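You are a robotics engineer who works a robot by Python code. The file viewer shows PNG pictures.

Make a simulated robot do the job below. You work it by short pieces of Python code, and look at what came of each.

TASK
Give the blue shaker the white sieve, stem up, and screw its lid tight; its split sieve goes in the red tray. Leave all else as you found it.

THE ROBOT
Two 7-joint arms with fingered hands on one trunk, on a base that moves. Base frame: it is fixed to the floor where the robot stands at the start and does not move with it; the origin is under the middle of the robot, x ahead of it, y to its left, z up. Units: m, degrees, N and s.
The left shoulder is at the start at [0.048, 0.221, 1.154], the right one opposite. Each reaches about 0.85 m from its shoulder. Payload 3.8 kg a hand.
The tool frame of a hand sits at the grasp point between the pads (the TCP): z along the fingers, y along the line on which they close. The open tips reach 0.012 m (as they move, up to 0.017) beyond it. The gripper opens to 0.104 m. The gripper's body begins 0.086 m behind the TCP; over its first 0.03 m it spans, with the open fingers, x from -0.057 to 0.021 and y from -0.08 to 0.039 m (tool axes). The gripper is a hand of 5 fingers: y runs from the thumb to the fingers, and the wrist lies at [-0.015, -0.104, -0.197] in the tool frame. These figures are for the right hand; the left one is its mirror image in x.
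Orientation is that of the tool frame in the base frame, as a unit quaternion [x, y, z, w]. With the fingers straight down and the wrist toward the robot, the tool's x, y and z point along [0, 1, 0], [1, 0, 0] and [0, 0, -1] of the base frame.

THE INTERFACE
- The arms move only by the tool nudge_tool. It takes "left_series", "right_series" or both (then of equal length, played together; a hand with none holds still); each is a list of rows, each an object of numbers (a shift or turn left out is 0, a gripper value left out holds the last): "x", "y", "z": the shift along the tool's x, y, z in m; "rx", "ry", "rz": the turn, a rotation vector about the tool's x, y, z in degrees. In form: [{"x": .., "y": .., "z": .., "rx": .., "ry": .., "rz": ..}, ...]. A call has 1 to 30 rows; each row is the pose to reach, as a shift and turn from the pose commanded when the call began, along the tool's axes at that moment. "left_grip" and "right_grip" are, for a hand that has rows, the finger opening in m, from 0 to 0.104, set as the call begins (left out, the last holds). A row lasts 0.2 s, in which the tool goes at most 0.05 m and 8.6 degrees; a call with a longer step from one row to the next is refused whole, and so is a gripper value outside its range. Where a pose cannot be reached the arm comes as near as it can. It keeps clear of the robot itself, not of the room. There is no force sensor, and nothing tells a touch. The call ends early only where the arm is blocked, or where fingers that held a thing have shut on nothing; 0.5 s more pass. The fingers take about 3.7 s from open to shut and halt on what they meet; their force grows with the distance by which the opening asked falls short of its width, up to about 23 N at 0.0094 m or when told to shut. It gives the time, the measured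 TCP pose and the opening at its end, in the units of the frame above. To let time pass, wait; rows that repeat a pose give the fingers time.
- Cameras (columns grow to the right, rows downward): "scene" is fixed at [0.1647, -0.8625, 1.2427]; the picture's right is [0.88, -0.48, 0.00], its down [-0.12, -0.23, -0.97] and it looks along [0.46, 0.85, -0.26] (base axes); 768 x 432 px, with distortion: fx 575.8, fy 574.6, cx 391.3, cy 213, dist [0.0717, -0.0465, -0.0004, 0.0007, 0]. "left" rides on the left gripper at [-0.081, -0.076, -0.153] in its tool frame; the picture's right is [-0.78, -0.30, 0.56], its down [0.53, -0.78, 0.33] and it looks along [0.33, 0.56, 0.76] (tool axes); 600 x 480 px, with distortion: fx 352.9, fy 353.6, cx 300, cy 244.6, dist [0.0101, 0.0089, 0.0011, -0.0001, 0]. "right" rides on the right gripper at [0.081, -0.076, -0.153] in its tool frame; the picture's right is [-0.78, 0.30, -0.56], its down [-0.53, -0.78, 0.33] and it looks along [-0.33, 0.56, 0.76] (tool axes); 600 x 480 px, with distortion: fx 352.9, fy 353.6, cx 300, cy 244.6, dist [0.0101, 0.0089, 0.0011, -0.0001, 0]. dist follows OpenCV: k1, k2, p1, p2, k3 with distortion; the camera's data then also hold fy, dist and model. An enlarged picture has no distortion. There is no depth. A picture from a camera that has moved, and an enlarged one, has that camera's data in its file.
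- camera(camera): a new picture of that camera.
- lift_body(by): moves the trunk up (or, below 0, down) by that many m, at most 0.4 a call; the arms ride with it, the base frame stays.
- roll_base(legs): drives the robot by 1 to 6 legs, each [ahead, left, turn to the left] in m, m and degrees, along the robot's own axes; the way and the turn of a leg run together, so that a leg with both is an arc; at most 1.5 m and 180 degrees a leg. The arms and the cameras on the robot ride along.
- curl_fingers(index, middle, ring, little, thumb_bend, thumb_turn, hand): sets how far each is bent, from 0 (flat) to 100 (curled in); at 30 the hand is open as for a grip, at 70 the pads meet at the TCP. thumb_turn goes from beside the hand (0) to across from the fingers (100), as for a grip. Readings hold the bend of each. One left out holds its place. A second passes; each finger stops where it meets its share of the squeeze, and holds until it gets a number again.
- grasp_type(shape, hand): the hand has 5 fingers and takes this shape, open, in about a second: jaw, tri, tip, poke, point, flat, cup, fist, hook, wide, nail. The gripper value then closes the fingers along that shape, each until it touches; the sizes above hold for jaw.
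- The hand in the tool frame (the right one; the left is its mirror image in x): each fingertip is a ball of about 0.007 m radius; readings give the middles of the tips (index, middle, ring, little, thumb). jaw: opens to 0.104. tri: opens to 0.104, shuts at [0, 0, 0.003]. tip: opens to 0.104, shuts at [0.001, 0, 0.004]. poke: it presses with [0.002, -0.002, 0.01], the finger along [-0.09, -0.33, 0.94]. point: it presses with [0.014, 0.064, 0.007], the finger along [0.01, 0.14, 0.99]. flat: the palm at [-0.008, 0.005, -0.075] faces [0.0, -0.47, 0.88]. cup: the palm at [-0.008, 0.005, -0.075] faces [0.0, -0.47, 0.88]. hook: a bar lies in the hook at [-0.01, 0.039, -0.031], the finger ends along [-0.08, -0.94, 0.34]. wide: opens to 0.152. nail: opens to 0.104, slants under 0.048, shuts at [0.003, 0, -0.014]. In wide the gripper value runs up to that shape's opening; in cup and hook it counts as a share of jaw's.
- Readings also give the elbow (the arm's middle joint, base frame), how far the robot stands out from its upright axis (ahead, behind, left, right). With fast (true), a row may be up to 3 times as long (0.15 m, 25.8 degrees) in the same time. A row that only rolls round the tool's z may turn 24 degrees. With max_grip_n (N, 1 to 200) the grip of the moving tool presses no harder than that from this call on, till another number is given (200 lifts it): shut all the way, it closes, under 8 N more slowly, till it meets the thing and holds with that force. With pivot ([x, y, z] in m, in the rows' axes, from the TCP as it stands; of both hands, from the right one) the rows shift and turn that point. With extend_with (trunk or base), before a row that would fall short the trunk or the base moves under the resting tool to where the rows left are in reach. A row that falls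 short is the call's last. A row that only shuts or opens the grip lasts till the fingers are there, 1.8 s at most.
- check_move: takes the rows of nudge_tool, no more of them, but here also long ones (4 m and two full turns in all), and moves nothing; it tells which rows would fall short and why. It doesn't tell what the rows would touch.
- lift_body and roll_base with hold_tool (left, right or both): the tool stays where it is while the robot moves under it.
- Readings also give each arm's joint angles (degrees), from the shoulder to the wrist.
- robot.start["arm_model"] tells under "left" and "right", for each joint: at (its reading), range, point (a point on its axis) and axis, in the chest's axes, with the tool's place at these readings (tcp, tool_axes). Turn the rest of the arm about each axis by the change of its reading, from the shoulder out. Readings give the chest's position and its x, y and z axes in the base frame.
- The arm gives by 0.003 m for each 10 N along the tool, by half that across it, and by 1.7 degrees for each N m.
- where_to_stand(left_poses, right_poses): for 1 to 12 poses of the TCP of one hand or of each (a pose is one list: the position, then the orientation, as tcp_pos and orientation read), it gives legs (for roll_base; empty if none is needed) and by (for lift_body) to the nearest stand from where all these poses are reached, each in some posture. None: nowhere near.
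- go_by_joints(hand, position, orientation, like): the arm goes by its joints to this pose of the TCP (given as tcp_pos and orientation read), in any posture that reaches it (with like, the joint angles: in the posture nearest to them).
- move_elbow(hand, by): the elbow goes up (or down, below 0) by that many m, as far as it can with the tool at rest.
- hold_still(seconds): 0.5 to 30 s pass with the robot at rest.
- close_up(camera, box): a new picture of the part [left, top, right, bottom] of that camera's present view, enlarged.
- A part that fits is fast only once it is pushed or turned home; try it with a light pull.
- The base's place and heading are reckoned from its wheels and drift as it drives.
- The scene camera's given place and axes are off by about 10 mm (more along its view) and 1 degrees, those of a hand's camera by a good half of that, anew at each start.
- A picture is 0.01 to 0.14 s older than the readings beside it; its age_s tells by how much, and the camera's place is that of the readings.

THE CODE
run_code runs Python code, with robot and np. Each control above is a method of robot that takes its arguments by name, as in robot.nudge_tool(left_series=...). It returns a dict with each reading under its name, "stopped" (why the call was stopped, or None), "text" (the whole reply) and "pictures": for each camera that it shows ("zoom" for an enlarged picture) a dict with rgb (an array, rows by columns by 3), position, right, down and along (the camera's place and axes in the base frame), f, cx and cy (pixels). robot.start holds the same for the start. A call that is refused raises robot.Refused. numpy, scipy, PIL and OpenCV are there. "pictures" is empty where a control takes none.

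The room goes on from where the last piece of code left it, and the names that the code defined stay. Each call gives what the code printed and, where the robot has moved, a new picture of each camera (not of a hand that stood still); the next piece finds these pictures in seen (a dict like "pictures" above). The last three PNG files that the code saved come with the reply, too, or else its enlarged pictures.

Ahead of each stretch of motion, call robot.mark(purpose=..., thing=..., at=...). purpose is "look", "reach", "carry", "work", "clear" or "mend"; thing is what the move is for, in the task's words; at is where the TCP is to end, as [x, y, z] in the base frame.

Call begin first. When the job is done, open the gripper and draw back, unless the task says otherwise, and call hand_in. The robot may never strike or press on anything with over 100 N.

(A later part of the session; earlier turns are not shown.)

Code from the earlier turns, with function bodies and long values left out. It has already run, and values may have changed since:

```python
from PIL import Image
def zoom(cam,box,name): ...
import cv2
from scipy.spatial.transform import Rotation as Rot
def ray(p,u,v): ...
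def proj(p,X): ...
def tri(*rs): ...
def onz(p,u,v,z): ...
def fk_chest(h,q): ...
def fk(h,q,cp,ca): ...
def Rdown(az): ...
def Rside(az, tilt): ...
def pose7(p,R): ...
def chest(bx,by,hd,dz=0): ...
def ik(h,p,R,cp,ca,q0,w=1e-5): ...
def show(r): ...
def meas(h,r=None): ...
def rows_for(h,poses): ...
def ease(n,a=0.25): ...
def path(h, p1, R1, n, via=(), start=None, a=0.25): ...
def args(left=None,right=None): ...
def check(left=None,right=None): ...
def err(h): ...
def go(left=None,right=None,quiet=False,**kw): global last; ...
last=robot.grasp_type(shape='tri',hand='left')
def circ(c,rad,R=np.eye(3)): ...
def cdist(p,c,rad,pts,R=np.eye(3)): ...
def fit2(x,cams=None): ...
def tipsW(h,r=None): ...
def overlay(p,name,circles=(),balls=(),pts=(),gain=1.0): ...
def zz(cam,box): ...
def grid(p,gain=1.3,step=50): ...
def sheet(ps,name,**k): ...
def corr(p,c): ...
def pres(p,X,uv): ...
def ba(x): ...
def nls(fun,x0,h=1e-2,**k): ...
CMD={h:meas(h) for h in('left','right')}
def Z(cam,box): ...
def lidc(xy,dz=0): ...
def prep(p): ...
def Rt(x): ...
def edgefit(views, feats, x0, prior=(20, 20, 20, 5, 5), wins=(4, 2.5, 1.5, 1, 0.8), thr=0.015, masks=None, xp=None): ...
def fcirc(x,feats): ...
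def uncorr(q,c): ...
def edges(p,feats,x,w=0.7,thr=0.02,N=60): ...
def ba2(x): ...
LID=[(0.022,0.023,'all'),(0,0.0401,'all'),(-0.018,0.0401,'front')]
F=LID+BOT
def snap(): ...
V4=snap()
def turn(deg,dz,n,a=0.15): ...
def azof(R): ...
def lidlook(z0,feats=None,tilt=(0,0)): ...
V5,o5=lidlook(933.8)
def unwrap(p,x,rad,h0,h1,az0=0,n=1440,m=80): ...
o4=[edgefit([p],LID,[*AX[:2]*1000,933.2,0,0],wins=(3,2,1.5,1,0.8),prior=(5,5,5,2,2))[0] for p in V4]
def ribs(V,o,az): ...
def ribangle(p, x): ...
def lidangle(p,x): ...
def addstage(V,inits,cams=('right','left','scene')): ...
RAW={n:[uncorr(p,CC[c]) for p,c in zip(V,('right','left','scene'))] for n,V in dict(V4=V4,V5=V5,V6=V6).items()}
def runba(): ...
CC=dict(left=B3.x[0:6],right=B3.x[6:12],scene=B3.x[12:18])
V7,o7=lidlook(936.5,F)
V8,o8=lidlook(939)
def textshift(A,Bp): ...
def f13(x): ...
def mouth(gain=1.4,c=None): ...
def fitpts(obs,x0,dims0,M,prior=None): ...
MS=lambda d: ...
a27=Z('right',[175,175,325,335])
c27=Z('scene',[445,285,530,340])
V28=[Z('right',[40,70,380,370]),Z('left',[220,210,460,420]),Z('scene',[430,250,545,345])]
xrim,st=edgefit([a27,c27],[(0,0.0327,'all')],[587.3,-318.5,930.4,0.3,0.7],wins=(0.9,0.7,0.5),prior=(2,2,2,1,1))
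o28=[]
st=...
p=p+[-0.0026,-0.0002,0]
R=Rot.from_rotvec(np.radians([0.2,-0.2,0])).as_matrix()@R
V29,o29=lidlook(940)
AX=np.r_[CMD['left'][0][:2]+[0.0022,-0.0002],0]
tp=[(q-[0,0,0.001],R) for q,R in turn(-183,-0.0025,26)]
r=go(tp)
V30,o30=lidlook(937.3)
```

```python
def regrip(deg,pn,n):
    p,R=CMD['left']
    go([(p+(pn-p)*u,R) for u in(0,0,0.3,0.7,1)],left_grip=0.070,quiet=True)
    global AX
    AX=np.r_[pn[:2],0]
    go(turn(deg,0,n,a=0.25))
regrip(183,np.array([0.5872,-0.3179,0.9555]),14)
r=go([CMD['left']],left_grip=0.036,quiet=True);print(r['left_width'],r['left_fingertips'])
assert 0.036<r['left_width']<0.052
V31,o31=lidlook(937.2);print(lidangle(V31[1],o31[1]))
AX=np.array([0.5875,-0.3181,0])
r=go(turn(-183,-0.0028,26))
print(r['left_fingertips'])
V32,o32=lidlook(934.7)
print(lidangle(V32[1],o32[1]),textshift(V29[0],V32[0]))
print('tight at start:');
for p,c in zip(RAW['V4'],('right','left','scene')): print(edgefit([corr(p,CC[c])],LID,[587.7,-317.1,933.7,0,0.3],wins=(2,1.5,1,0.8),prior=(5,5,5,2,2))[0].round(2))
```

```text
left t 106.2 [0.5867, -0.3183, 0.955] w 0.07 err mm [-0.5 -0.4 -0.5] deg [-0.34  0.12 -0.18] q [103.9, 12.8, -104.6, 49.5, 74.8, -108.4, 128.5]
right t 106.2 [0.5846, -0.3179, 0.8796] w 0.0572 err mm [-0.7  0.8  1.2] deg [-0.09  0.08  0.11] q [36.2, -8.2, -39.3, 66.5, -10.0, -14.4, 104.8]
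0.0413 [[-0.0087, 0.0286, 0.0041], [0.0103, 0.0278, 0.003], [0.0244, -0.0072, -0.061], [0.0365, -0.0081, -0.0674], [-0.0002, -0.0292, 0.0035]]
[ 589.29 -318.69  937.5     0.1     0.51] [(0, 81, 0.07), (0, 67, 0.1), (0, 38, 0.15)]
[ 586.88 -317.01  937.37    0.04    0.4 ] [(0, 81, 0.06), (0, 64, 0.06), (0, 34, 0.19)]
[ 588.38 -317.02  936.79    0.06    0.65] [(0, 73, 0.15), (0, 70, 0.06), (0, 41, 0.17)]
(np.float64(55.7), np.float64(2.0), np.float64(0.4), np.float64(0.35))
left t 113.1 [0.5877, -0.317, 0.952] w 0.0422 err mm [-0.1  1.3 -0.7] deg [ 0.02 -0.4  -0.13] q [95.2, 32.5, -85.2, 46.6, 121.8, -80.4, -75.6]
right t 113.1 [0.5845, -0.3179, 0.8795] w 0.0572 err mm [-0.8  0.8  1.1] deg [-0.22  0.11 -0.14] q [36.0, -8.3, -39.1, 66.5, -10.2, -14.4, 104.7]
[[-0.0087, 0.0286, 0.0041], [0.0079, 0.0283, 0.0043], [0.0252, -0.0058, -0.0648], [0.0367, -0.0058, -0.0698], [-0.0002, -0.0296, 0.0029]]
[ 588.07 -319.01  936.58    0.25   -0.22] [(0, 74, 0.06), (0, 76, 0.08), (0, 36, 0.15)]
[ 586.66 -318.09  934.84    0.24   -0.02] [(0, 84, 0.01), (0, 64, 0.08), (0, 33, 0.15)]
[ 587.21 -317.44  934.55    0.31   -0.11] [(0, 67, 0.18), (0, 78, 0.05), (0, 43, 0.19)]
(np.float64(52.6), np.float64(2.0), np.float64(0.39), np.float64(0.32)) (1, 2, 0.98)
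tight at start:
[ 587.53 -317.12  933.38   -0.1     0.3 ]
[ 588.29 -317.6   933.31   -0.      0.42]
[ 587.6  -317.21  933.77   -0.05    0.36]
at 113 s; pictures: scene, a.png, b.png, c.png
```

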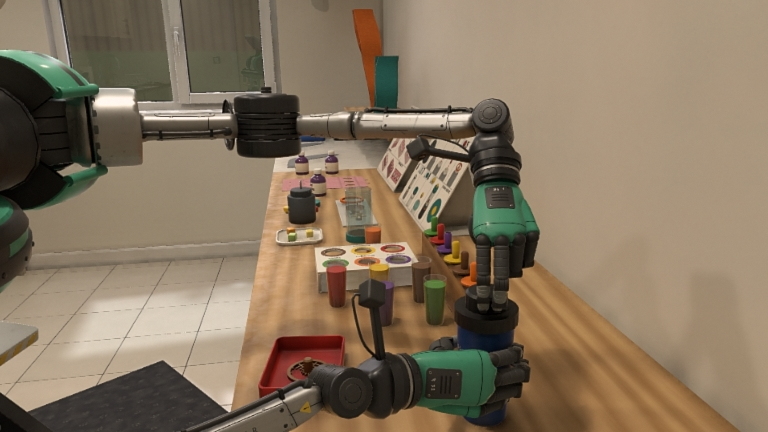

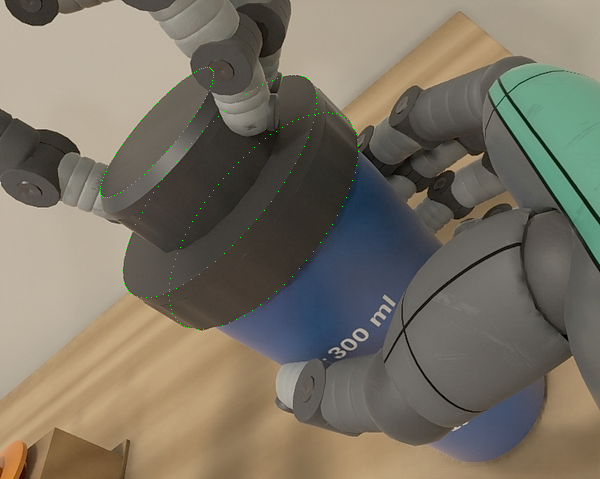

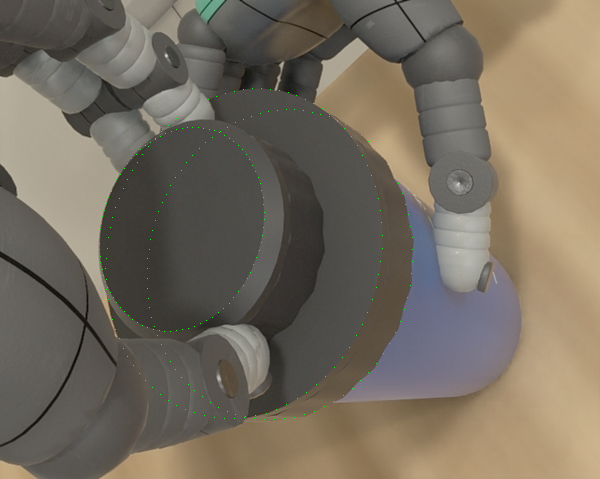

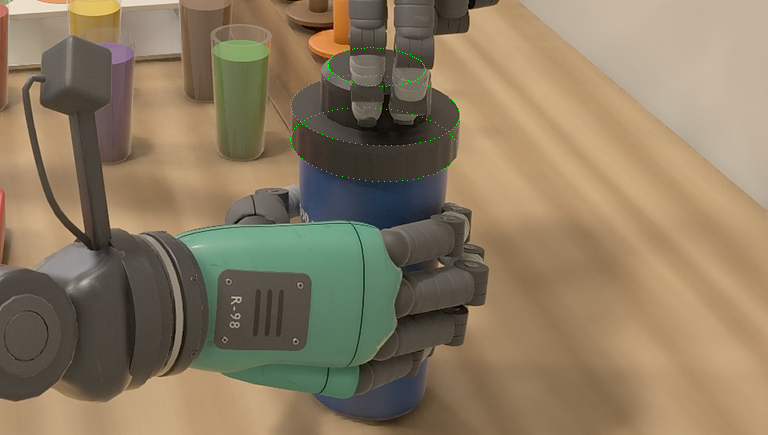

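```python
regrip(130,np.array([0.5875,-0.3182,0.9532]),10)
r=go([CMD['left']],left_grip=0.0,quiet=True);print(r['left_width'],r['left_fingertips'])
assert 0.033<r['left_width']<0.052
V33,o33=lidlook(934.7);a_prev=lidangle(V33[1],o33[1]);print(a_prev)
AX=np.array([0.5875,-0.3182,0])
tot=0
for d,n in((52,8),(16,3),(16,3),(16,3),(16,3)):
    r=go(turn(-d,-0.0048*d/360,n));tot+=d
    V34,o34=lidlook(934.0);a=lidangle(V34[1],o34[1]);ts=textshift(V33[0],V34[0])
    lag=((a[0]-(a_prev[0]-d))+30)%60-30
    print('turned',tot,'lid',a,'lag',round(lag,1),'text',ts,r['left_fingertips'][0],r['left_fingertips'][4]);a_prev=a
    if abs(lag)>4 or np.hypot(ts[0],ts[1])>6 or abs(err('left')[1][2])>1.0 or r['stopped']:break
```

```text
left t 117.9 [0.5864, -0.3181, 0.9534] w 0.0697 err mm [-1.1  0.1  0.2] deg [-0.17 -0.14 -0.02] q [111.8, 33.3, -110.5, 84.9, 65.2, -81.8, 98.5]
right t 117.9 [0.5847, -0.3177, 0.8794] w 0.0576 err mm [-0.6  1.   1. ] deg [-0.02  0.1   0.03] q [36.2, -8.1, -39.3, 66.7, -9.9, -14.6, 104.8]
0.04 [[-0.0088, 0.0279, 0.0037], [0.0091, 0.028, 0.0035], [0.0244, -0.007, -0.0609], [0.037, -0.0077, -0.0669], [-0.0003, -0.0312, 0.0037]]
[ 588.44 -318.48  936.13    1.05   -0.09] [(0, 73, 0.08), (0, 73, 0.06), (0, 37, 0.15)]
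[ 586.02 -318.42  933.59    0.91   -0.01] [(0, 87, 0.06), (0, 57, 0.07), (0, 33, 0.17)]
[ 587.86 -318.32  934.98    0.94   -0.04] [(0, 73, 0.08), (0, 66, 0.05), (0, 43, 0.22)]
(np.float64(8.3), np.float64(1.98), np.float64(0.41), np.float64(0.03))
left t 122.0 [0.5878, -0.3191, 0.9521] w 0.039 err mm [ 0.3 -0.9 -0.4] deg [ 0.19 -0.01 -0.2 ] q [110.4, 48.0, -108.1, 90.9, 74.1, -51.4, 42.5]
right t 122.0 [0.5851, -0.3177, 0.8796] w 0.0578 err mm [-0.2  1.   1.2] deg [-0.12  0.05 -0.25] q [36.1, -8.4, -39.1, 66.4, -10.2, -14.4, 104.8]
[ 588.59 -317.91  935.59    0.45   -0.15] [(0, 83, 0.06), (0, 72, 0.04), (0, 37, 0.15)]
[ 587.3  -317.74  934.24    0.4     0.06] [(0, 78, 0.03), (0, 59, 0.07), (0, 35, 0.15)]
[ 587.94 -317.7   934.49    0.45   -0.07] [(0, 85, 0.06), (0, 72, 0.05), (0, 43, 0.08)]
turned 52 lid (np.float64(0.4), np.float64(1.92), np.float64(0.38), np.float64(0.21)) lag -15.9 text (0, 0, 0.97) [-0.0088, 0.0279, 0.0037] [-0.0003, -0.0312, 0.0037]
at 122 s; pictures: scene, left, a.png, b.png, c.png
```

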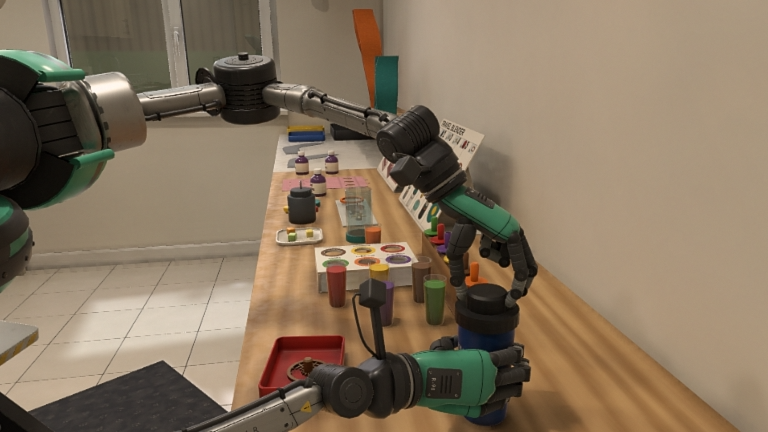

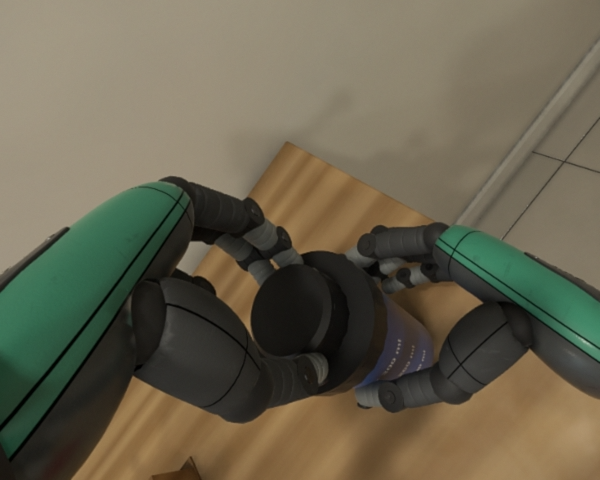

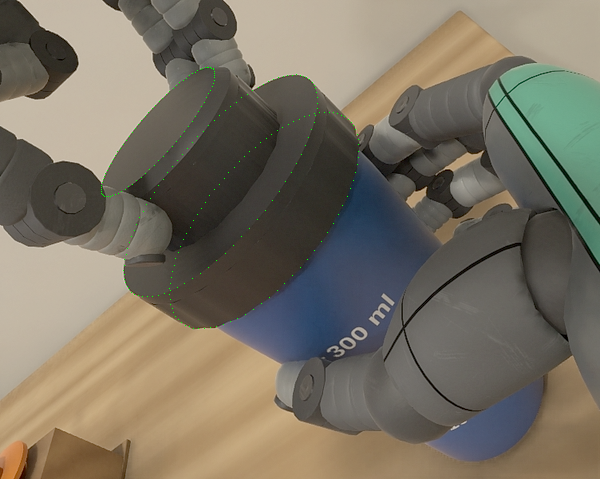

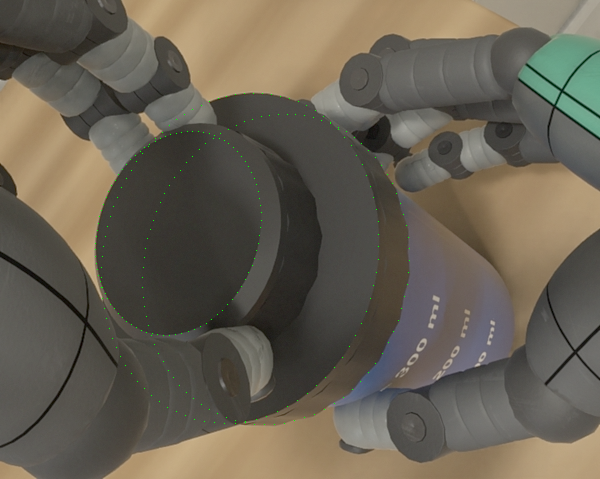

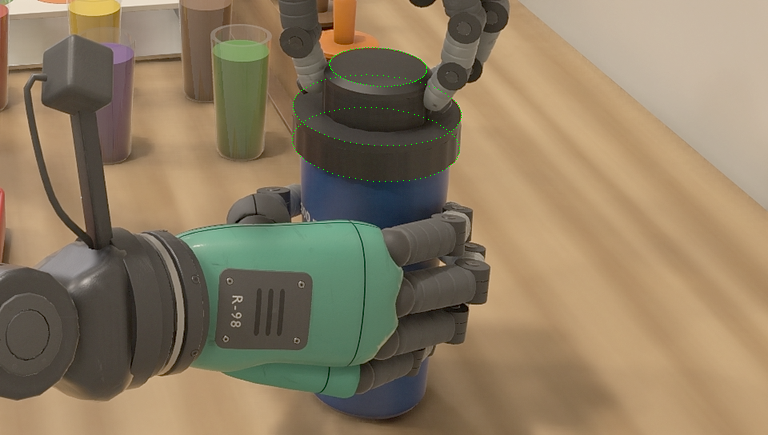

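```python
for d,n in((22,4),(22,4),(22,4)):
    r=go(turn(-d,-0.0048*d/360,n));tot+=d
    V34,o34=lidlook(934.0);a=lidangle(V34[1],o34[1]);ts=textshift(V33[0],V34[0])
    lag=((a[0]-(a_prev[0]-d))+30)%60-30
    print('turned',tot,'lid',a,'lag',round(lag,1),'text',ts,r['left_fingertips'][0],r['left_fingertips'][4]);a_prev=a
    if abs(lag)>4 or np.hypot(ts[0],ts[1])>6 or abs(err('left')[1][2])>1.0 or r['stopped']:break
```

```text
left t 123.7 [0.5882, -0.3184, 0.9521] w 0.039 err mm [ 0.7 -0.2 -0.1] deg [0.17 0.01 0.46] q [105.8, 49.6, -102.4, 85.1, 92.0, -47.4, 6.2]
right t 123.7 [0.5848, -0.3179, 0.8798] w 0.0574 err mm [-0.5  0.8  1.4] deg [-0.19 -0.07 -0.49] q [35.7, -8.8, -38.6, 66.5, -11.0, -14.4, 104.7]
[ 587.63 -319.01  935.14    0.37   -0.34] [(0, 85, 0.04), (0, 71, 0.07), (0, 36, 0.14)]
[ 587.3  -318.06  935.72    0.46   -0.29] [(0, 74, 0.02), (0, 54, 0.05), (0, 35, 0.14)]
[ 587.75 -317.38  934.5     0.32   -0.13] [(0, 84, 0.14), (0, 68, 0.09), (0, 41, 0.06)]
turned 74 lid (np.float64(42.2), np.float64(1.99), np.float64(0.4), np.float64(0.19)) lag 3.8 text (-1, 2, 0.97) [-0.0084, 0.0285, 0.0039] [-0.0016, -0.0307, 0.0031]
left t 125.0 [0.5882, -0.3181, 0.9516] w 0.0391 err mm [ 0.7  0.1 -0.3] deg [ 0.05 -0.08  0.47] q [100.6, 47.0, -95.3, 74.5, 110.9, -54.2, -30.9]
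right t 125.0 [0.5846, -0.3181, 0.8795] w 0.057 err mm [-0.7  0.6  1.1] deg [-0.16  0.02 -0.76] q [35.3, -9.1, -38.0, 66.9, -11.8, -14.7, 104.6]
[ 586.51 -319.26  936.03    0.38   -0.85] [(0, 85, 0.06), (0, 68, 0.04), (0, 37, 0.15)]
[ 585.32 -318.8   934.96    0.18   -0.51] [(0, 82, 0.02), (0, 60, 0.09), (0, 35, 0.15)]
[ 586.85 -317.12  934.1     0.41   -0.55] [(0, 68, 0.12), (0, 68, 0.06), (0, 41, 0.04)]
turned 96 lid (np.float64(24.2), np.float64(1.95), np.float64(0.42), np.float64(0.32)) lag 4.0 text (-2, 5, 0.93) [-0.0084, 0.0285, 0.0039] [-0.0012, -0.0295, 0.003]
left t 126.5 [0.5874, -0.3201, 0.954] w 0.0301 err mm [-0.1 -1.9  2.4] deg [-0.26 -0.32  0.06] q [97.1, 38.9, -90.1, 57.9, 122.1, -69.2, -61.7]
right t 126.5 [0.5824, -0.3168, 0.8813] w 0.0558 err mm [-2.9  1.9  2.9] deg [-0.64 -0.47 -0.33] q [35.3, -9.0, -38.4, 66.8, -11.6, -14.0, 104.5]
[ 584.41 -317.36  936.32    1.79   -0.03] [(0, 44, 0.14), (0, 28, 0.4), (0, 8, 0.24)]
[ 586.57 -318.25  933.43   -0.04   -0.13] [(0, 21, 0.46), (0, 23, 0.18), (0, 6, 0.35)]
[ 586.05 -316.86  933.42   -0.9     0.45] [(0, 37, 0.28), (0, 22, 0.24), (0, 9, 0.43)]
turned 118 lid (np.float64(41.5), np.float64(2.0), np.float64(0.1), np.float64(0.29)) lag -20.7 text (7, 19, 0.78) [-0.009, 0.0253, 0.0028] [0.0131, -0.0189, 0.001]
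at 126 s; pictures: scene, left, a.png, b.png, c.png
```

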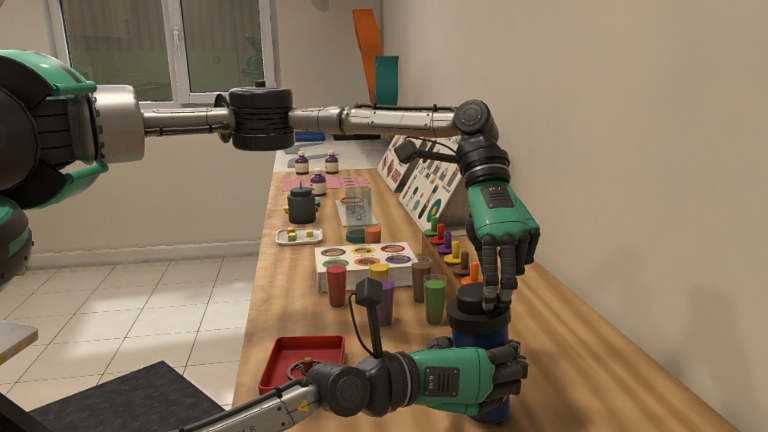

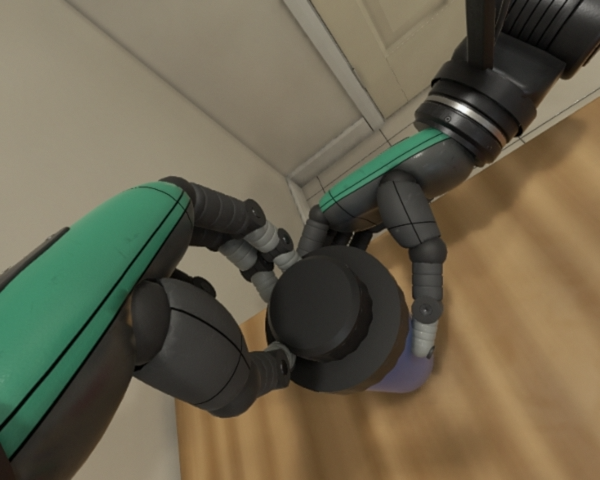

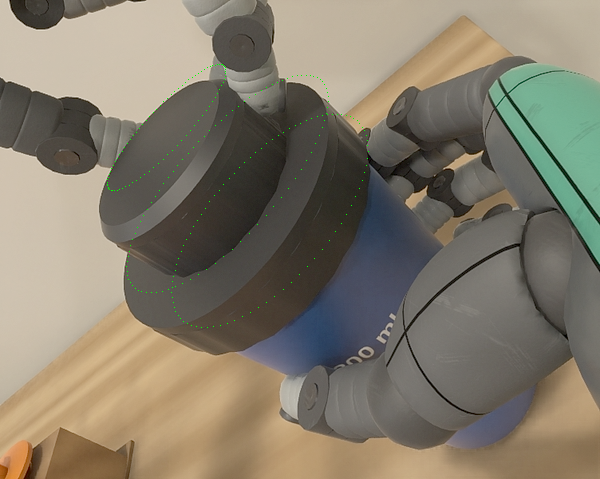

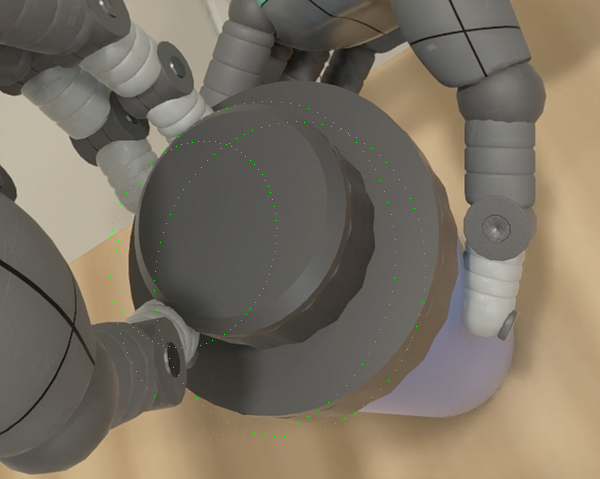

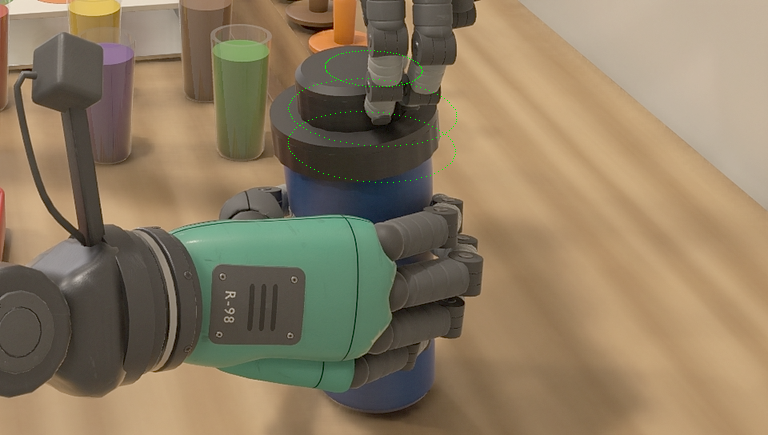

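```python
print(last['text'])
V35=V34
for q,n in zip(V35,'abc'): Image.fromarray(grid(q,1.7)).save(n+'.png')
ML=lambda d:dict(kt=(0.022,0.023),lt=(0,0.0401),lb=(-0.018,0.0401),bo=(-0.1512,0.0299+0*d[0]))
a,b,c=V35
obs=[('kt',a,[(100,208),(112,163),(150,112),(195,82),(218,90),(212,130),(180,178),(135,218),(108,224)]),('lt',a,[(124,295),(135,325),(175,326),(230,285),(285,210),(320,135),(318,92)]),('lb',a,[(366,160),(350,225),(295,305),(230,352)]),('bo',a,[(490,448),(520,425),(534,395)]),
('kt',b,[(140,210),(160,150),(225,109),(280,122),(315,180),(310,250),(270,305),(215,319),(165,295)]),('lt',b,[(129,260),(240,93),(310,82),(380,110),(425,170),(436,250),(400,345),(340,400),(260,415),(190,385)]),('bo',b,[(512,355),(495,395),(460,414)]),
('lt',c,[(271,115),(280,98),(300,143),(350,155),(400,151),(432,133)]),('lb',c,[(290,170),(355,185),(420,172)]),('kt',c,[(303,66),(320,51),(350,46),(320,82),(350,85)]),('bo',c,[(335,402),(375,412),(420,400)])]
x35=fitpts(obs,[577,-314,934,-2,-7],np.array([0.]),ML)[:5]
x35,st=edgefit(V35,F,x35,wins=(2,1.5,1,0.8));print(x35.round(2),st)
o35=[edgefit([q],LID,x35,wins=(2.5,2,1.5,1,0.8),prior=(5,5,5,2,2))[0] for q in V35];print(np.round(o35,2))
print(lidangle(V35[1],o35[1]))
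for q,n in zip(V35,'abc'): overlay(q,n+'.png',fcirc(x35,F),gain=1.6)
print('bottom',x35[:3]+Rt(x35)@[0,0,-152],'grip',x35[:3]+Rt(x35)@[0,0,-55])
```

```text
t: 126.5
left_tcp_pos: [0.5874, -0.3201, 0.954]
left_orientation: [0.988, -0.156, 0.002, 0.004]
left_width: 0.0301
left_shape: tri
left_bend: [56.0, 63.0, 100.0, 100.0, 58.0, 100.0]
left_fingertips: [[-0.009, 0.0253, 0.0028], [0.0081, 0.0181, 0.0018], [0.0243, -0.0032, -0.0663], [0.0373, -0.0059, -0.0714], [0.0131, -0.0189, 0.001]]
left_joint angles: [97.1, 38.9, -90.1, 57.9, 122.1, -69.2, -61.7]
left_elbow: [0.4101, 0.0194, 1.1526]
right_tcp_pos: [0.5824, -0.3168, 0.8813]
right_orientation: [0.734, 0.255, 0.597, -0.198]
right_width: 0.0558
right_shape: jaw
right_bend: [48.0, 47.0, 48.0, 49.0, 52.0, 100.0]
right_fingertips: [[0.007, 0.0359, 0.0041], [-0.0091, 0.0371, 0.0038], [-0.0267, 0.037, -0.0004], [-0.0414, 0.0365, -0.0123], [-0.0029, -0.0411, 0.0034]]
right_joint angles: [35.3, -9.0, -38.4, 66.8, -11.6, -14.0, 104.5]
right_elbow: [0.0353, -0.3798, 0.9133]
left joints allow a turn about the tool's z of: [20.0, -190.0]
trunk travel left (down, up): [-0.232, 0.224]
robot x, y, heading: [-0.0461, -0.1371, -33.4]
stands out: [0.694, 0.359, 0.441, 0.354]
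chest position: [-0.038, -0.1406, 1.1607]
chest axes: [[0.8263, -0.5475, -0.1321], [0.5523, 0.8336, 0.0002], [0.11, -0.0731, 0.9912]]
[ 577.42 -314.64  936.12   -1.22   -5.87    0.  ] 1.65
[ 576.14 -314.62  936.71   -1.72   -6.5 ] [(0, 59, 0.32), (0, 39, 0.36), (0, 21, 0.47), (0, 11, 0.42), (1, 73, 0.2), (1, 84, 0.42), (1, 30, 0.36), (1, 29, 0.02), (2, 71, 0.15), (2, 60, 0.07), (2, 41, 0.22), (2, 21, 0.22)]
[[ 577.37 -313.    936.     -1.5    -6.24]
 [ 576.66 -315.29  935.22   -1.55   -6.3 ]
 [ 576.95 -313.42  936.13   -1.58   -6.62]]
(np.float64(24.1), np.float64(2.0), np.float64(0.55), np.float64(0.48))
bottom [ 593.3376 -319.1644  785.7587] grip [ 582.3604 -316.2643  882.0919]
at 126 s; pictures: a.png, b.png, c.png
```

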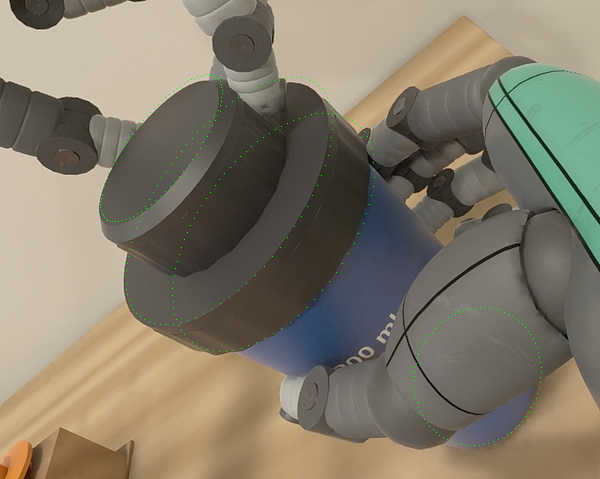

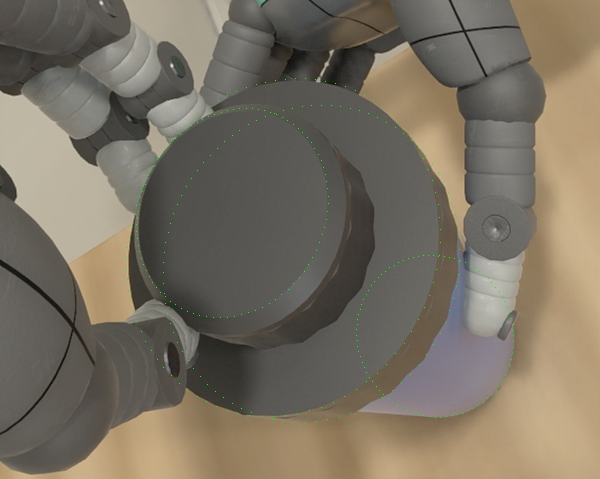

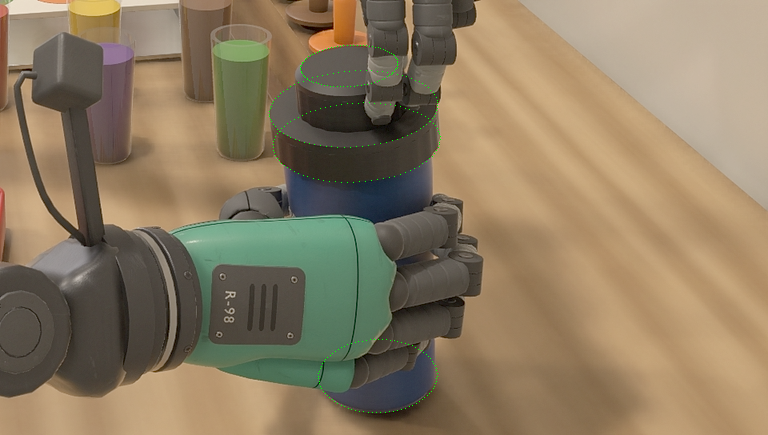

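```python
robot.mark(purpose='mend',thing='blue shaker',at=[0.5875,-0.318,0.954])
p,R=CMD['left']
r=go([(p+[0,0,d],R) for d in(0,0.001,0.002,0.003,0.004,0.004,0.004)],left_grip=0.076)
V36=snap()
best=None
for u in(0,0.2,0.4,0.6,0.8,1.0):
    x0=x35*(1-u)+u*np.array([588,-318,934,0,0])
    xx,st=edgefit(V36,F,x0,wins=(3,2,1.5,1,0.8));sc=sum(a[1] for a in st)
    if best is None or sc>best[0]:best=(sc,xx,st)
x36=best[1];print(best)
for q,n in zip(V36,'abc'): overlay(q,n+'.png',fcirc(x36,F),gain=1.6)
print('bottom',x36[:3]+Rt(x36)@[0,0,-152],'grip',x36[:3]+Rt(x36)@[0,0,-55],r['right_fingertips'])
```

```text
left t 129.2 [0.5864, -0.3175, 0.9563] w 0.0743 err mm [-1.1  0.7  0.7] deg [ 0.13 -0.04 -0.3 ] q [97.5, 38.9, -90.0, 57.9, 122.0, -70.1, -61.5]
right t 129.2 [0.5844, -0.3194, 0.8794] w 0.058 err mm [-0.9 -0.7  1. ] deg [-0.02  0.1   0.03] q [36.2, -8.2, -39.3, 66.4, -10.0, -14.3, 104.8]
(488, array([ 584.3214, -320.7482,  935.0501,    2.6774,   -2.9604]), [(0, 8, 0.54), (0, 26, 0.41), (0, 12, 0.46), (0, 19, 0.45), (1, 85, 0.13), (1, 69, 0.09), (1, 35, 0.19), (1, 34, 0.11), (2, 61, 0.13), (2, 65, 0.09), (2, 43, 0.23), (2, 31, 0.25)])
bottom [ 592.1686 -313.6512  783.4188] grip [ 587.1609 -318.1802  880.1835] [[0.006, 0.0384, 0.0034], [-0.0124, 0.0391, 0.004], [-0.0281, 0.0369, -0.0003], [-0.0414, 0.0365, -0.0123], [0.0015, -0.0398, 0.0022]]
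at 129 s; pictures: scene, left, a.png, b.png, c.png
```

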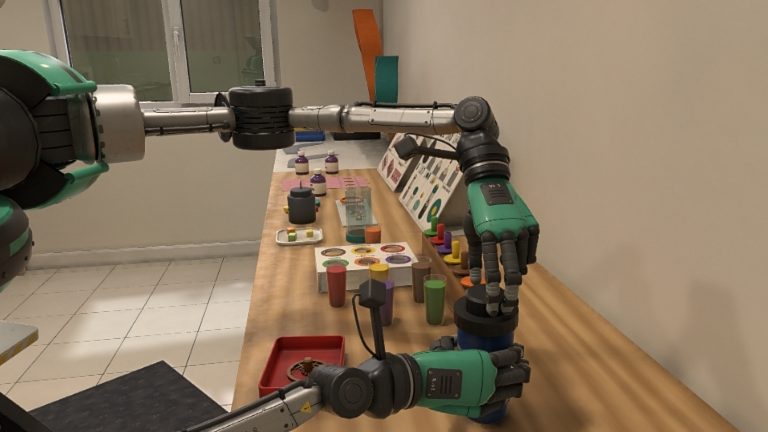

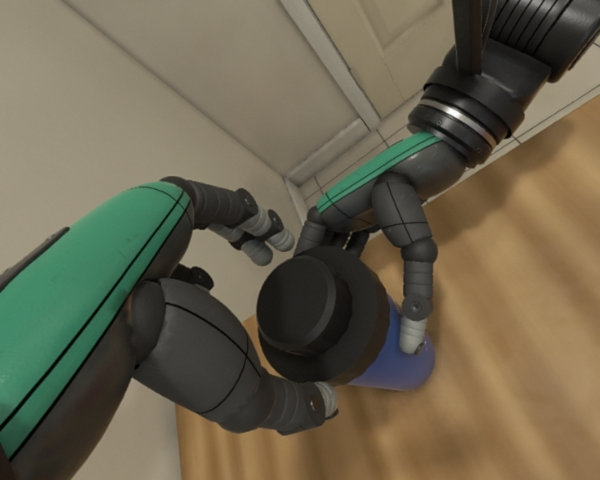

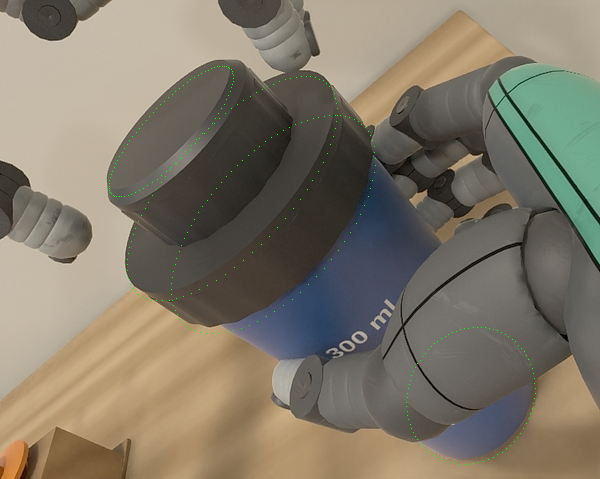

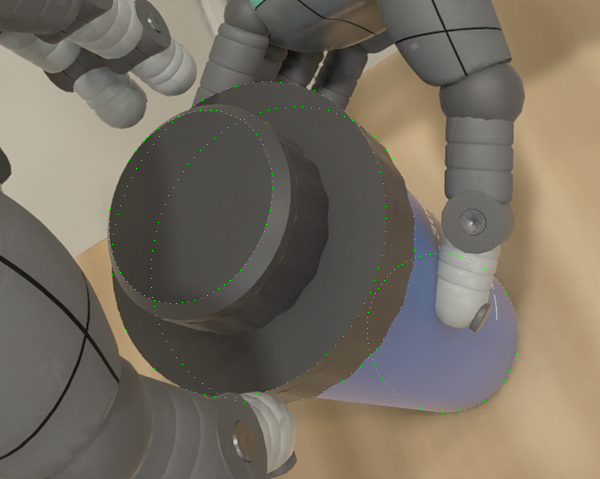

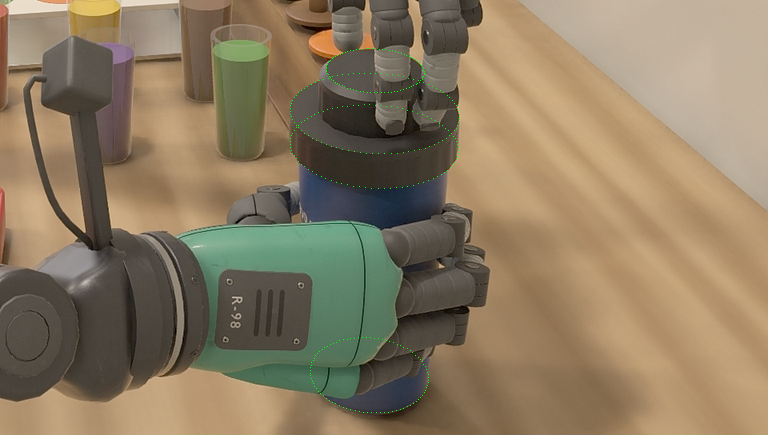

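```python
def textmap(p,x,a0=150,a1=215,h0=-0.062,h1=-0.036):
    an=np.radians(np.arange(a0,a1,0.15));hs=np.arange(h1,h0,-0.0001)
    rad=0.0357+(hs+0.02)*0.042
    X=np.stack([rad[:,None]*np.cos(an)[None],rad[:,None]*np.sin(an)[None],hs[:,None]+0*an[None]],-1).reshape(-1,3)@Rt(x).T+x[:3]/1000
    uv=proj(p,X).reshape(len(hs),len(an),2).astype(np.float32)
    return cv2.remap(p['rgb'],uv[...,0],uv[...,1],cv2.INTER_CUBIC)
x36r=edgefit([V36[0]],F,x36+[0,0,2,0,0],wins=(3,2,1.5,1,0.8))[0]
S=[('start tight',V4[0],o4[0]),('+52',V5[0],o5[0]),('+181',V7[0],o7[0]),('+359',V8[0],o8[0]),('set on',V29[0],o29[0]),('-183',V30[0],o30[0]),('-366',V32[0],o32[0]),('-366b',V33[0],o33[0]),('end lean',V35[0],o35[0]),('end',V36[0],x36r)]
maps=[]
for n,p,x0 in S:
    xx,st=edgefit([p],F,x0,wins=(1.5,1,0.8,0.6),prior=(5,5,5,2,2));maps.append(textmap(p,xx))
Image.fromarray(np.vstack([np.hstack([maps[i] for i in row]) for row in((0,1,2),(3,4,5),(6,8,9))])).save('a.png')
```

```text
at 129 s; pictures: a.png
```

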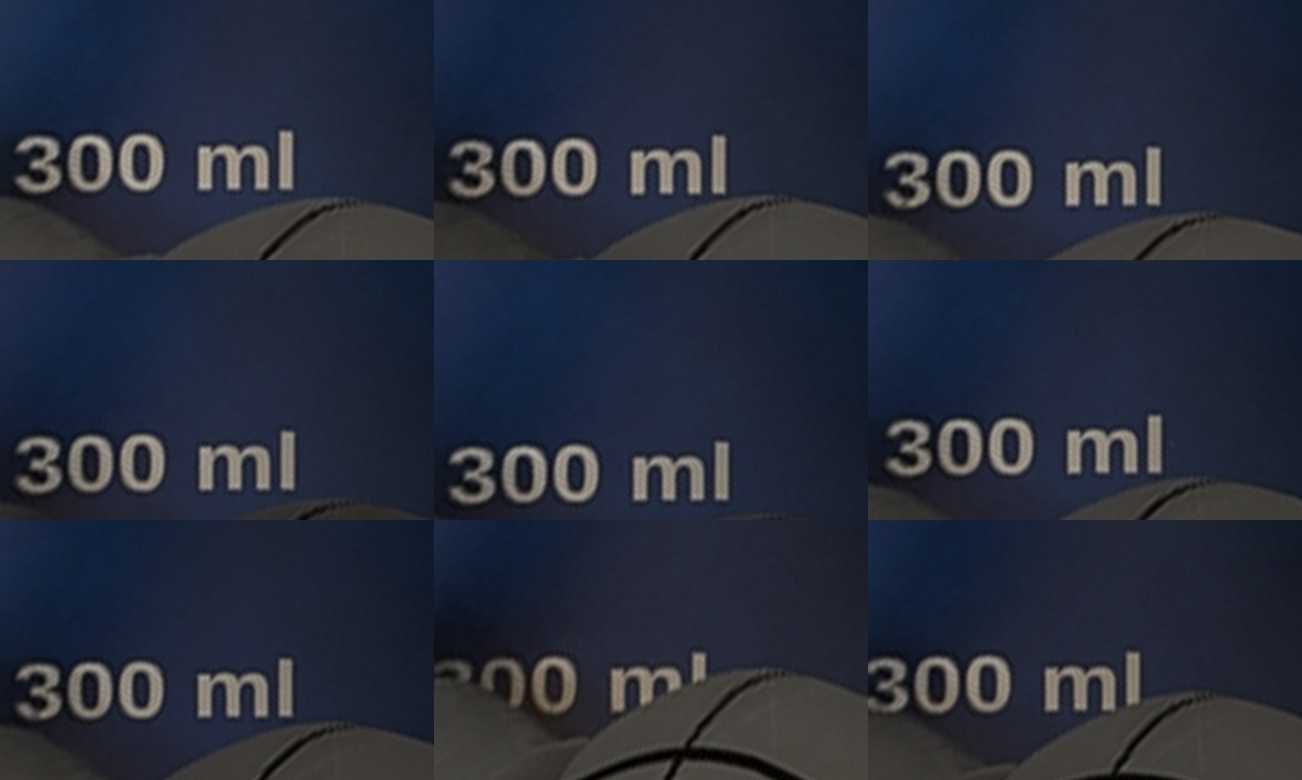

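```python
def sub(m):
    t=maps[0][122:166,60:305,0].astype(np.float32);c=cv2.matchTemplate(m[...,0].astype(np.float32),t,cv2.TM_CCOEFF_NORMED);_,mx,_,(u,v)=cv2.minMaxLoc(c)
    dv=(c[v-1,u]-c[v+1,u])/(2*(c[v-1,u]-2*c[v,u]+c[v+1,u]))
    return round(float((v+dv-122)*0.1),2),round((u-60)*0.15,1),round(mx,2)
for (n,p,x0),m in zip(S,maps):
    xx,st=edgefit([p],LID,x0,wins=(1.5,1,0.8,0.6),prior=(5,5,5,2,2))
    print(n,'height mm, body turn deg',sub(m),sub(textmap(p,xx)))
print(lidangle(V36[1],edgefit([V36[1]],LID,x36,wins=(1.5,1,0.8))[0]))
```

```text
start tight height mm, body turn deg (0.0, 0.0, 1.0) (-0.11, 0.0, 1.0)
+52 height mm, body turn deg (0.45, -0.1, 0.99) (0.48, -0.3, 0.99)
+181 height mm, body turn deg (1.61, 0.0, 0.99) (1.93, -0.1, 0.99)
+359 height mm, body turn deg (4.02, 0.1, 0.99) (3.96, 0.3, 0.99)
set on height mm, body turn deg (5.08, 0.1, 0.99) (5.07, 0.1, 0.99)
-183 height mm, body turn deg (2.43, 0.1, 0.99) (3.01, 0.1, 0.99)
-366 height mm, body turn deg (0.75, 0.0, 0.99) (0.82, 0.0, 1.0)
-366b height mm, body turn deg (0.8, -0.3, 0.99) (0.9, -0.1, 1.0)
end lean height mm, body turn deg (0.22, -3.1, 0.95) (0.09, -3.1, 0.95)
end height mm, body turn deg (0.13, -3.1, 0.99) (0.08, -3.3, 0.99)
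(np.float64(23.8), np.float64(2.0), np.float64(0.36), np.float64(0.32))
at 129 s; pictures: none, as the robot has not moved
```

```python
bot=(x36[:3]+Rt(x36)@[0,0,-152])/1000
Rc=Rt(x36).T
p,R=CMD['right'];pn=bot+Rc@(p-bot)+[0,0,-0.0015]
Rp=path('right',pn,Rc@R,6)
Lp=path('left',np.r_[bot[:2],0.951],Rdown(-72),6)
t=robot.check_move(**args(Lp,Rp))['text'];print(t[:100]);assert t.startswith('every')
robot.mark(purpose='mend',thing='blue shaker',at=[float(v) for v in pn])
r=go(Lp,Rp,left_grip=0.102)
AX=np.r_[bot[:2],0]
V37,o37=lidlook(934.2,F)
print(lidangle(V37[1],o37[1]))
def ruler(p,x0):
    out=[]
    for ff in(F,LID):
        xx,st=edgefit([p],ff,x0,wins=(1.5,1,0.8,0.6),prior=(5,5,5,2,2));out.append(sub(textmap(p,xx)))
    return out
print(ruler(V37[0],o37[0]))
```

```text
every row is in reach
left fingertips at the last pose, as now bent (base frame): [[0.597, -0.359, 0
left t 131.6 [0.5916, -0.3135, 0.9498] w 0.0974 err mm [-0.6  0.2 -1.2] deg [-0.11 -0.02 -0.17] q [104.3, 49.2, -100.7, 80.8, 101.3, -48.5, -10.2]
right t 131.6 [0.5899, -0.3144, 0.8785] w 0.0579 err mm [-0.3 -0.1  1.2] deg [ 0.15 -0.1   0.  ] q [41.8, -4.9, -47.8, 65.9, -15.3, -19.6, 118.2]
[ 592.69 -313.79  933.76   -0.41   -0.24] [(0, 84, 0.05), (0, 71, 0.06), (0, 37, 0.16), (0, 26, 0.1)]
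[ 591.53 -315.22  933.35   -0.51   -0.31] [(0, 75, 0.01), (0, 60, 0.05), (0, 34, 0.15), (0, 16, 0.1)]
[ 591.96 -313.18  933.57   -0.5    -0.33] [(0, 85, 0.16), (0, 65, 0.05), (0, 41, 0.05), (0, 34, 0.26)]
(np.float64(24.3), np.float64(1.99), np.float64(0.41), np.float64(0.33))
[(0.12, -2.7, 0.99), (0.11, -2.7, 0.99)]
at 132 s; pictures: scene, right, left, a.png, b.png, c.png
```

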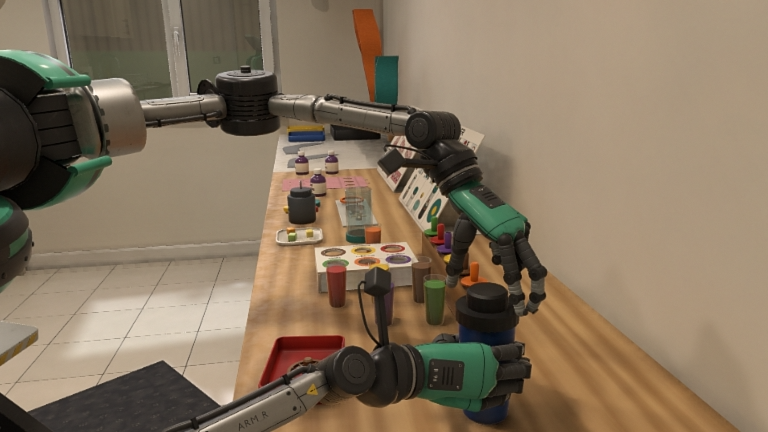

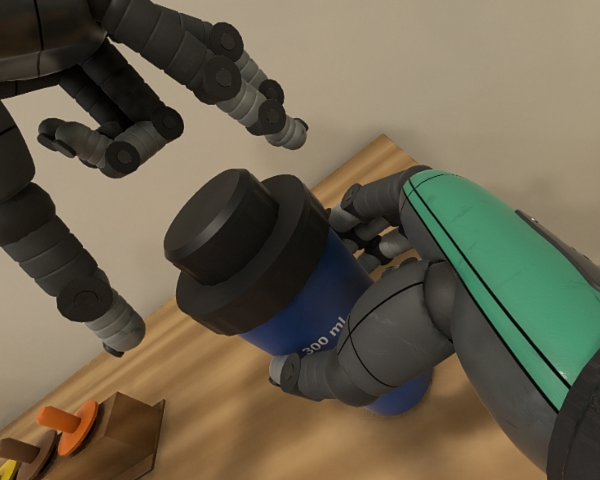

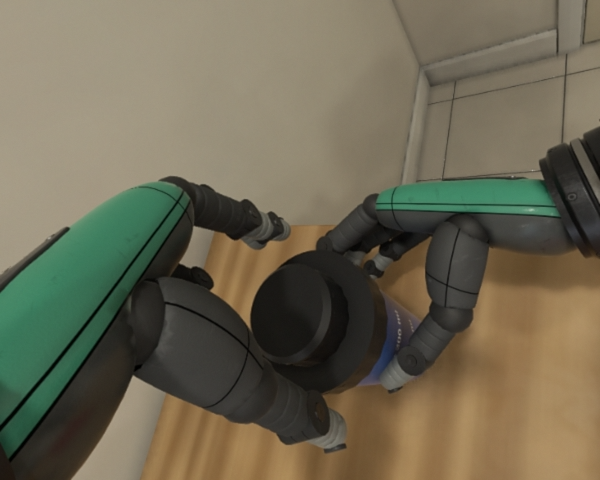

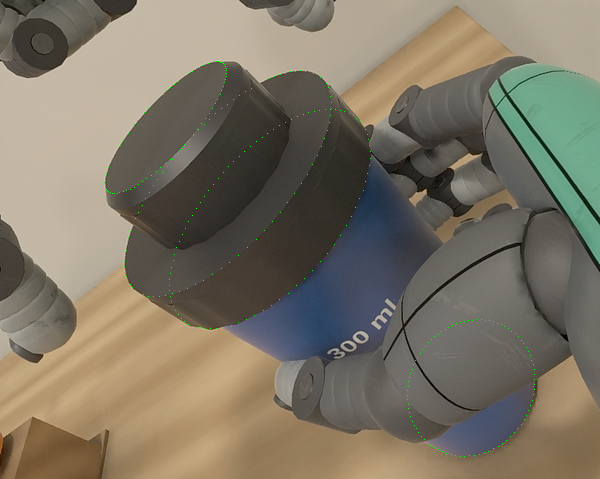

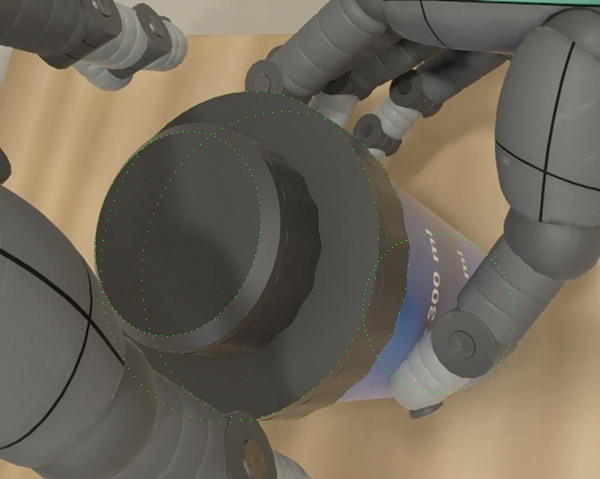

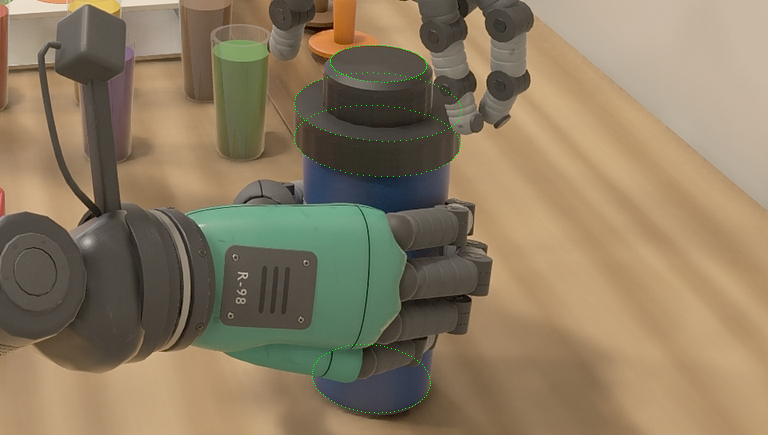

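```python
AX=np.array([0.5922,-0.3138,0])
pG=np.r_[AX[:2],0.9312];R=CMD['left'][1]
robot.mark(purpose='work',thing='lid of the blue shaker',at=[float(v) for v in pG])
r=go(path('left',pG,R,3),quiet=True)
r=go([(pG,R)],left_grip=0.0);print(r['left_fingertips'])
assert 0.06<r['left_width']<0.082
V38,o38=lidlook(933.7,F);print('lid',lidangle(V38[1],o38[1]),'body',ruler(V38[0],o38[0]))
r=go(turn(-10,-0.0001,3));print(r['left_fingertips'])
V39,o39=lidlook(933.7,F);print('lid',lidangle(V39[1],o39[1]),'body',ruler(V39[0],o39[0]))
```

```text
left t 134.5 [0.5916, -0.312, 0.9297] w 0.0742 err mm [-0.6  1.8 -1.5] deg [-0.    0.   -0.17] q [102.0, 49.2, -100.8, 80.5, 100.5, -46.6, -10.7]
right t 134.5 [0.5889, -0.316, 0.8763] w 0.0573 err mm [-1.3 -1.7 -1. ] deg [ 0.3   0.12 -0.26] q [41.9, -4.7, -47.9, 66.0, -14.9, -19.8, 118.1]
[[-0.0089, 0.0456, 0.0063], [0.009, 0.0437, 0.0034], [0.0232, -0.007, -0.0601], [0.0366, -0.008, -0.0669], [0.0002, -0.0438, 0.003]]
[ 592.34 -314.35  935.21    0.09   -0.38] [(0, 87, 0.05), (0, 67, 0.07), (0, 37, 0.17), (0, 26, 0.12)]
[ 591.66 -315.77  934.19   -0.16   -0.17] [(0, 73, 0.05), (0, 50, 0.1), (0, 30, 0.2), (0, 24, 0.18)]
[ 591.92 -314.72  933.6    -0.12   -0.31] [(0, 74, 0.16), (0, 55, 0.18), (0, 38, 0.07), (0, 34, 0.28)]
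lid (np.float64(24.1), np.float64(2.0), np.float64(0.35), np.float64(0.3)) body [(0.16, -2.5, 0.99), (0.03, -2.7, 0.99)]
left t 135.6 [0.5921, -0.3138, 0.93] w 0.0736 err mm [-0.1  0.  -1.1] deg [0.11 0.12 0.72] q [100.1, 47.4, -98.4, 75.2, 109.0, -50.0, -26.6]
right t 135.6 [0.5896, -0.3173, 0.877] w 0.0576 err mm [-0.6 -3.  -0.3] deg [ 0.08 -0.08 -1.08] q [40.9, -5.5, -46.8, 66.1, -17.0, -20.1, 118.3]
[[-0.0073, 0.0464, 0.0057], [0.0101, 0.0434, 0.0044], [0.0255, -0.0048, -0.0653], [0.0371, -0.0059, -0.07], [-0.0059, -0.0427, 0.0031]]
[ 591.71 -317.33  934.31    0.17   -1.18] [(0, 86, 0.06), (0, 68, 0.08), (0, 36, 0.12), (0, 27, 0.15)]
[ 590.59 -316.8   934.33    0.14   -1.35] [(0, 72, 0.05), (0, 44, 0.1), (0, 28, 0.16), (0, 26, 0.07)]
[ 591.24 -314.95  933.34    0.16   -1.22] [(0, 71, 0.06), (0, 63, 0.06), (0, 34, 0.09), (0, 32, 0.15)]
lid (np.float64(21.8), np.float64(1.99), np.float64(0.34), np.float64(0.31)) body [(0.16, -5.2, 0.99), (0.02, -5.2, 0.99)]
at 136 s; pictures: scene, left, a.png, b.png, c.png
```

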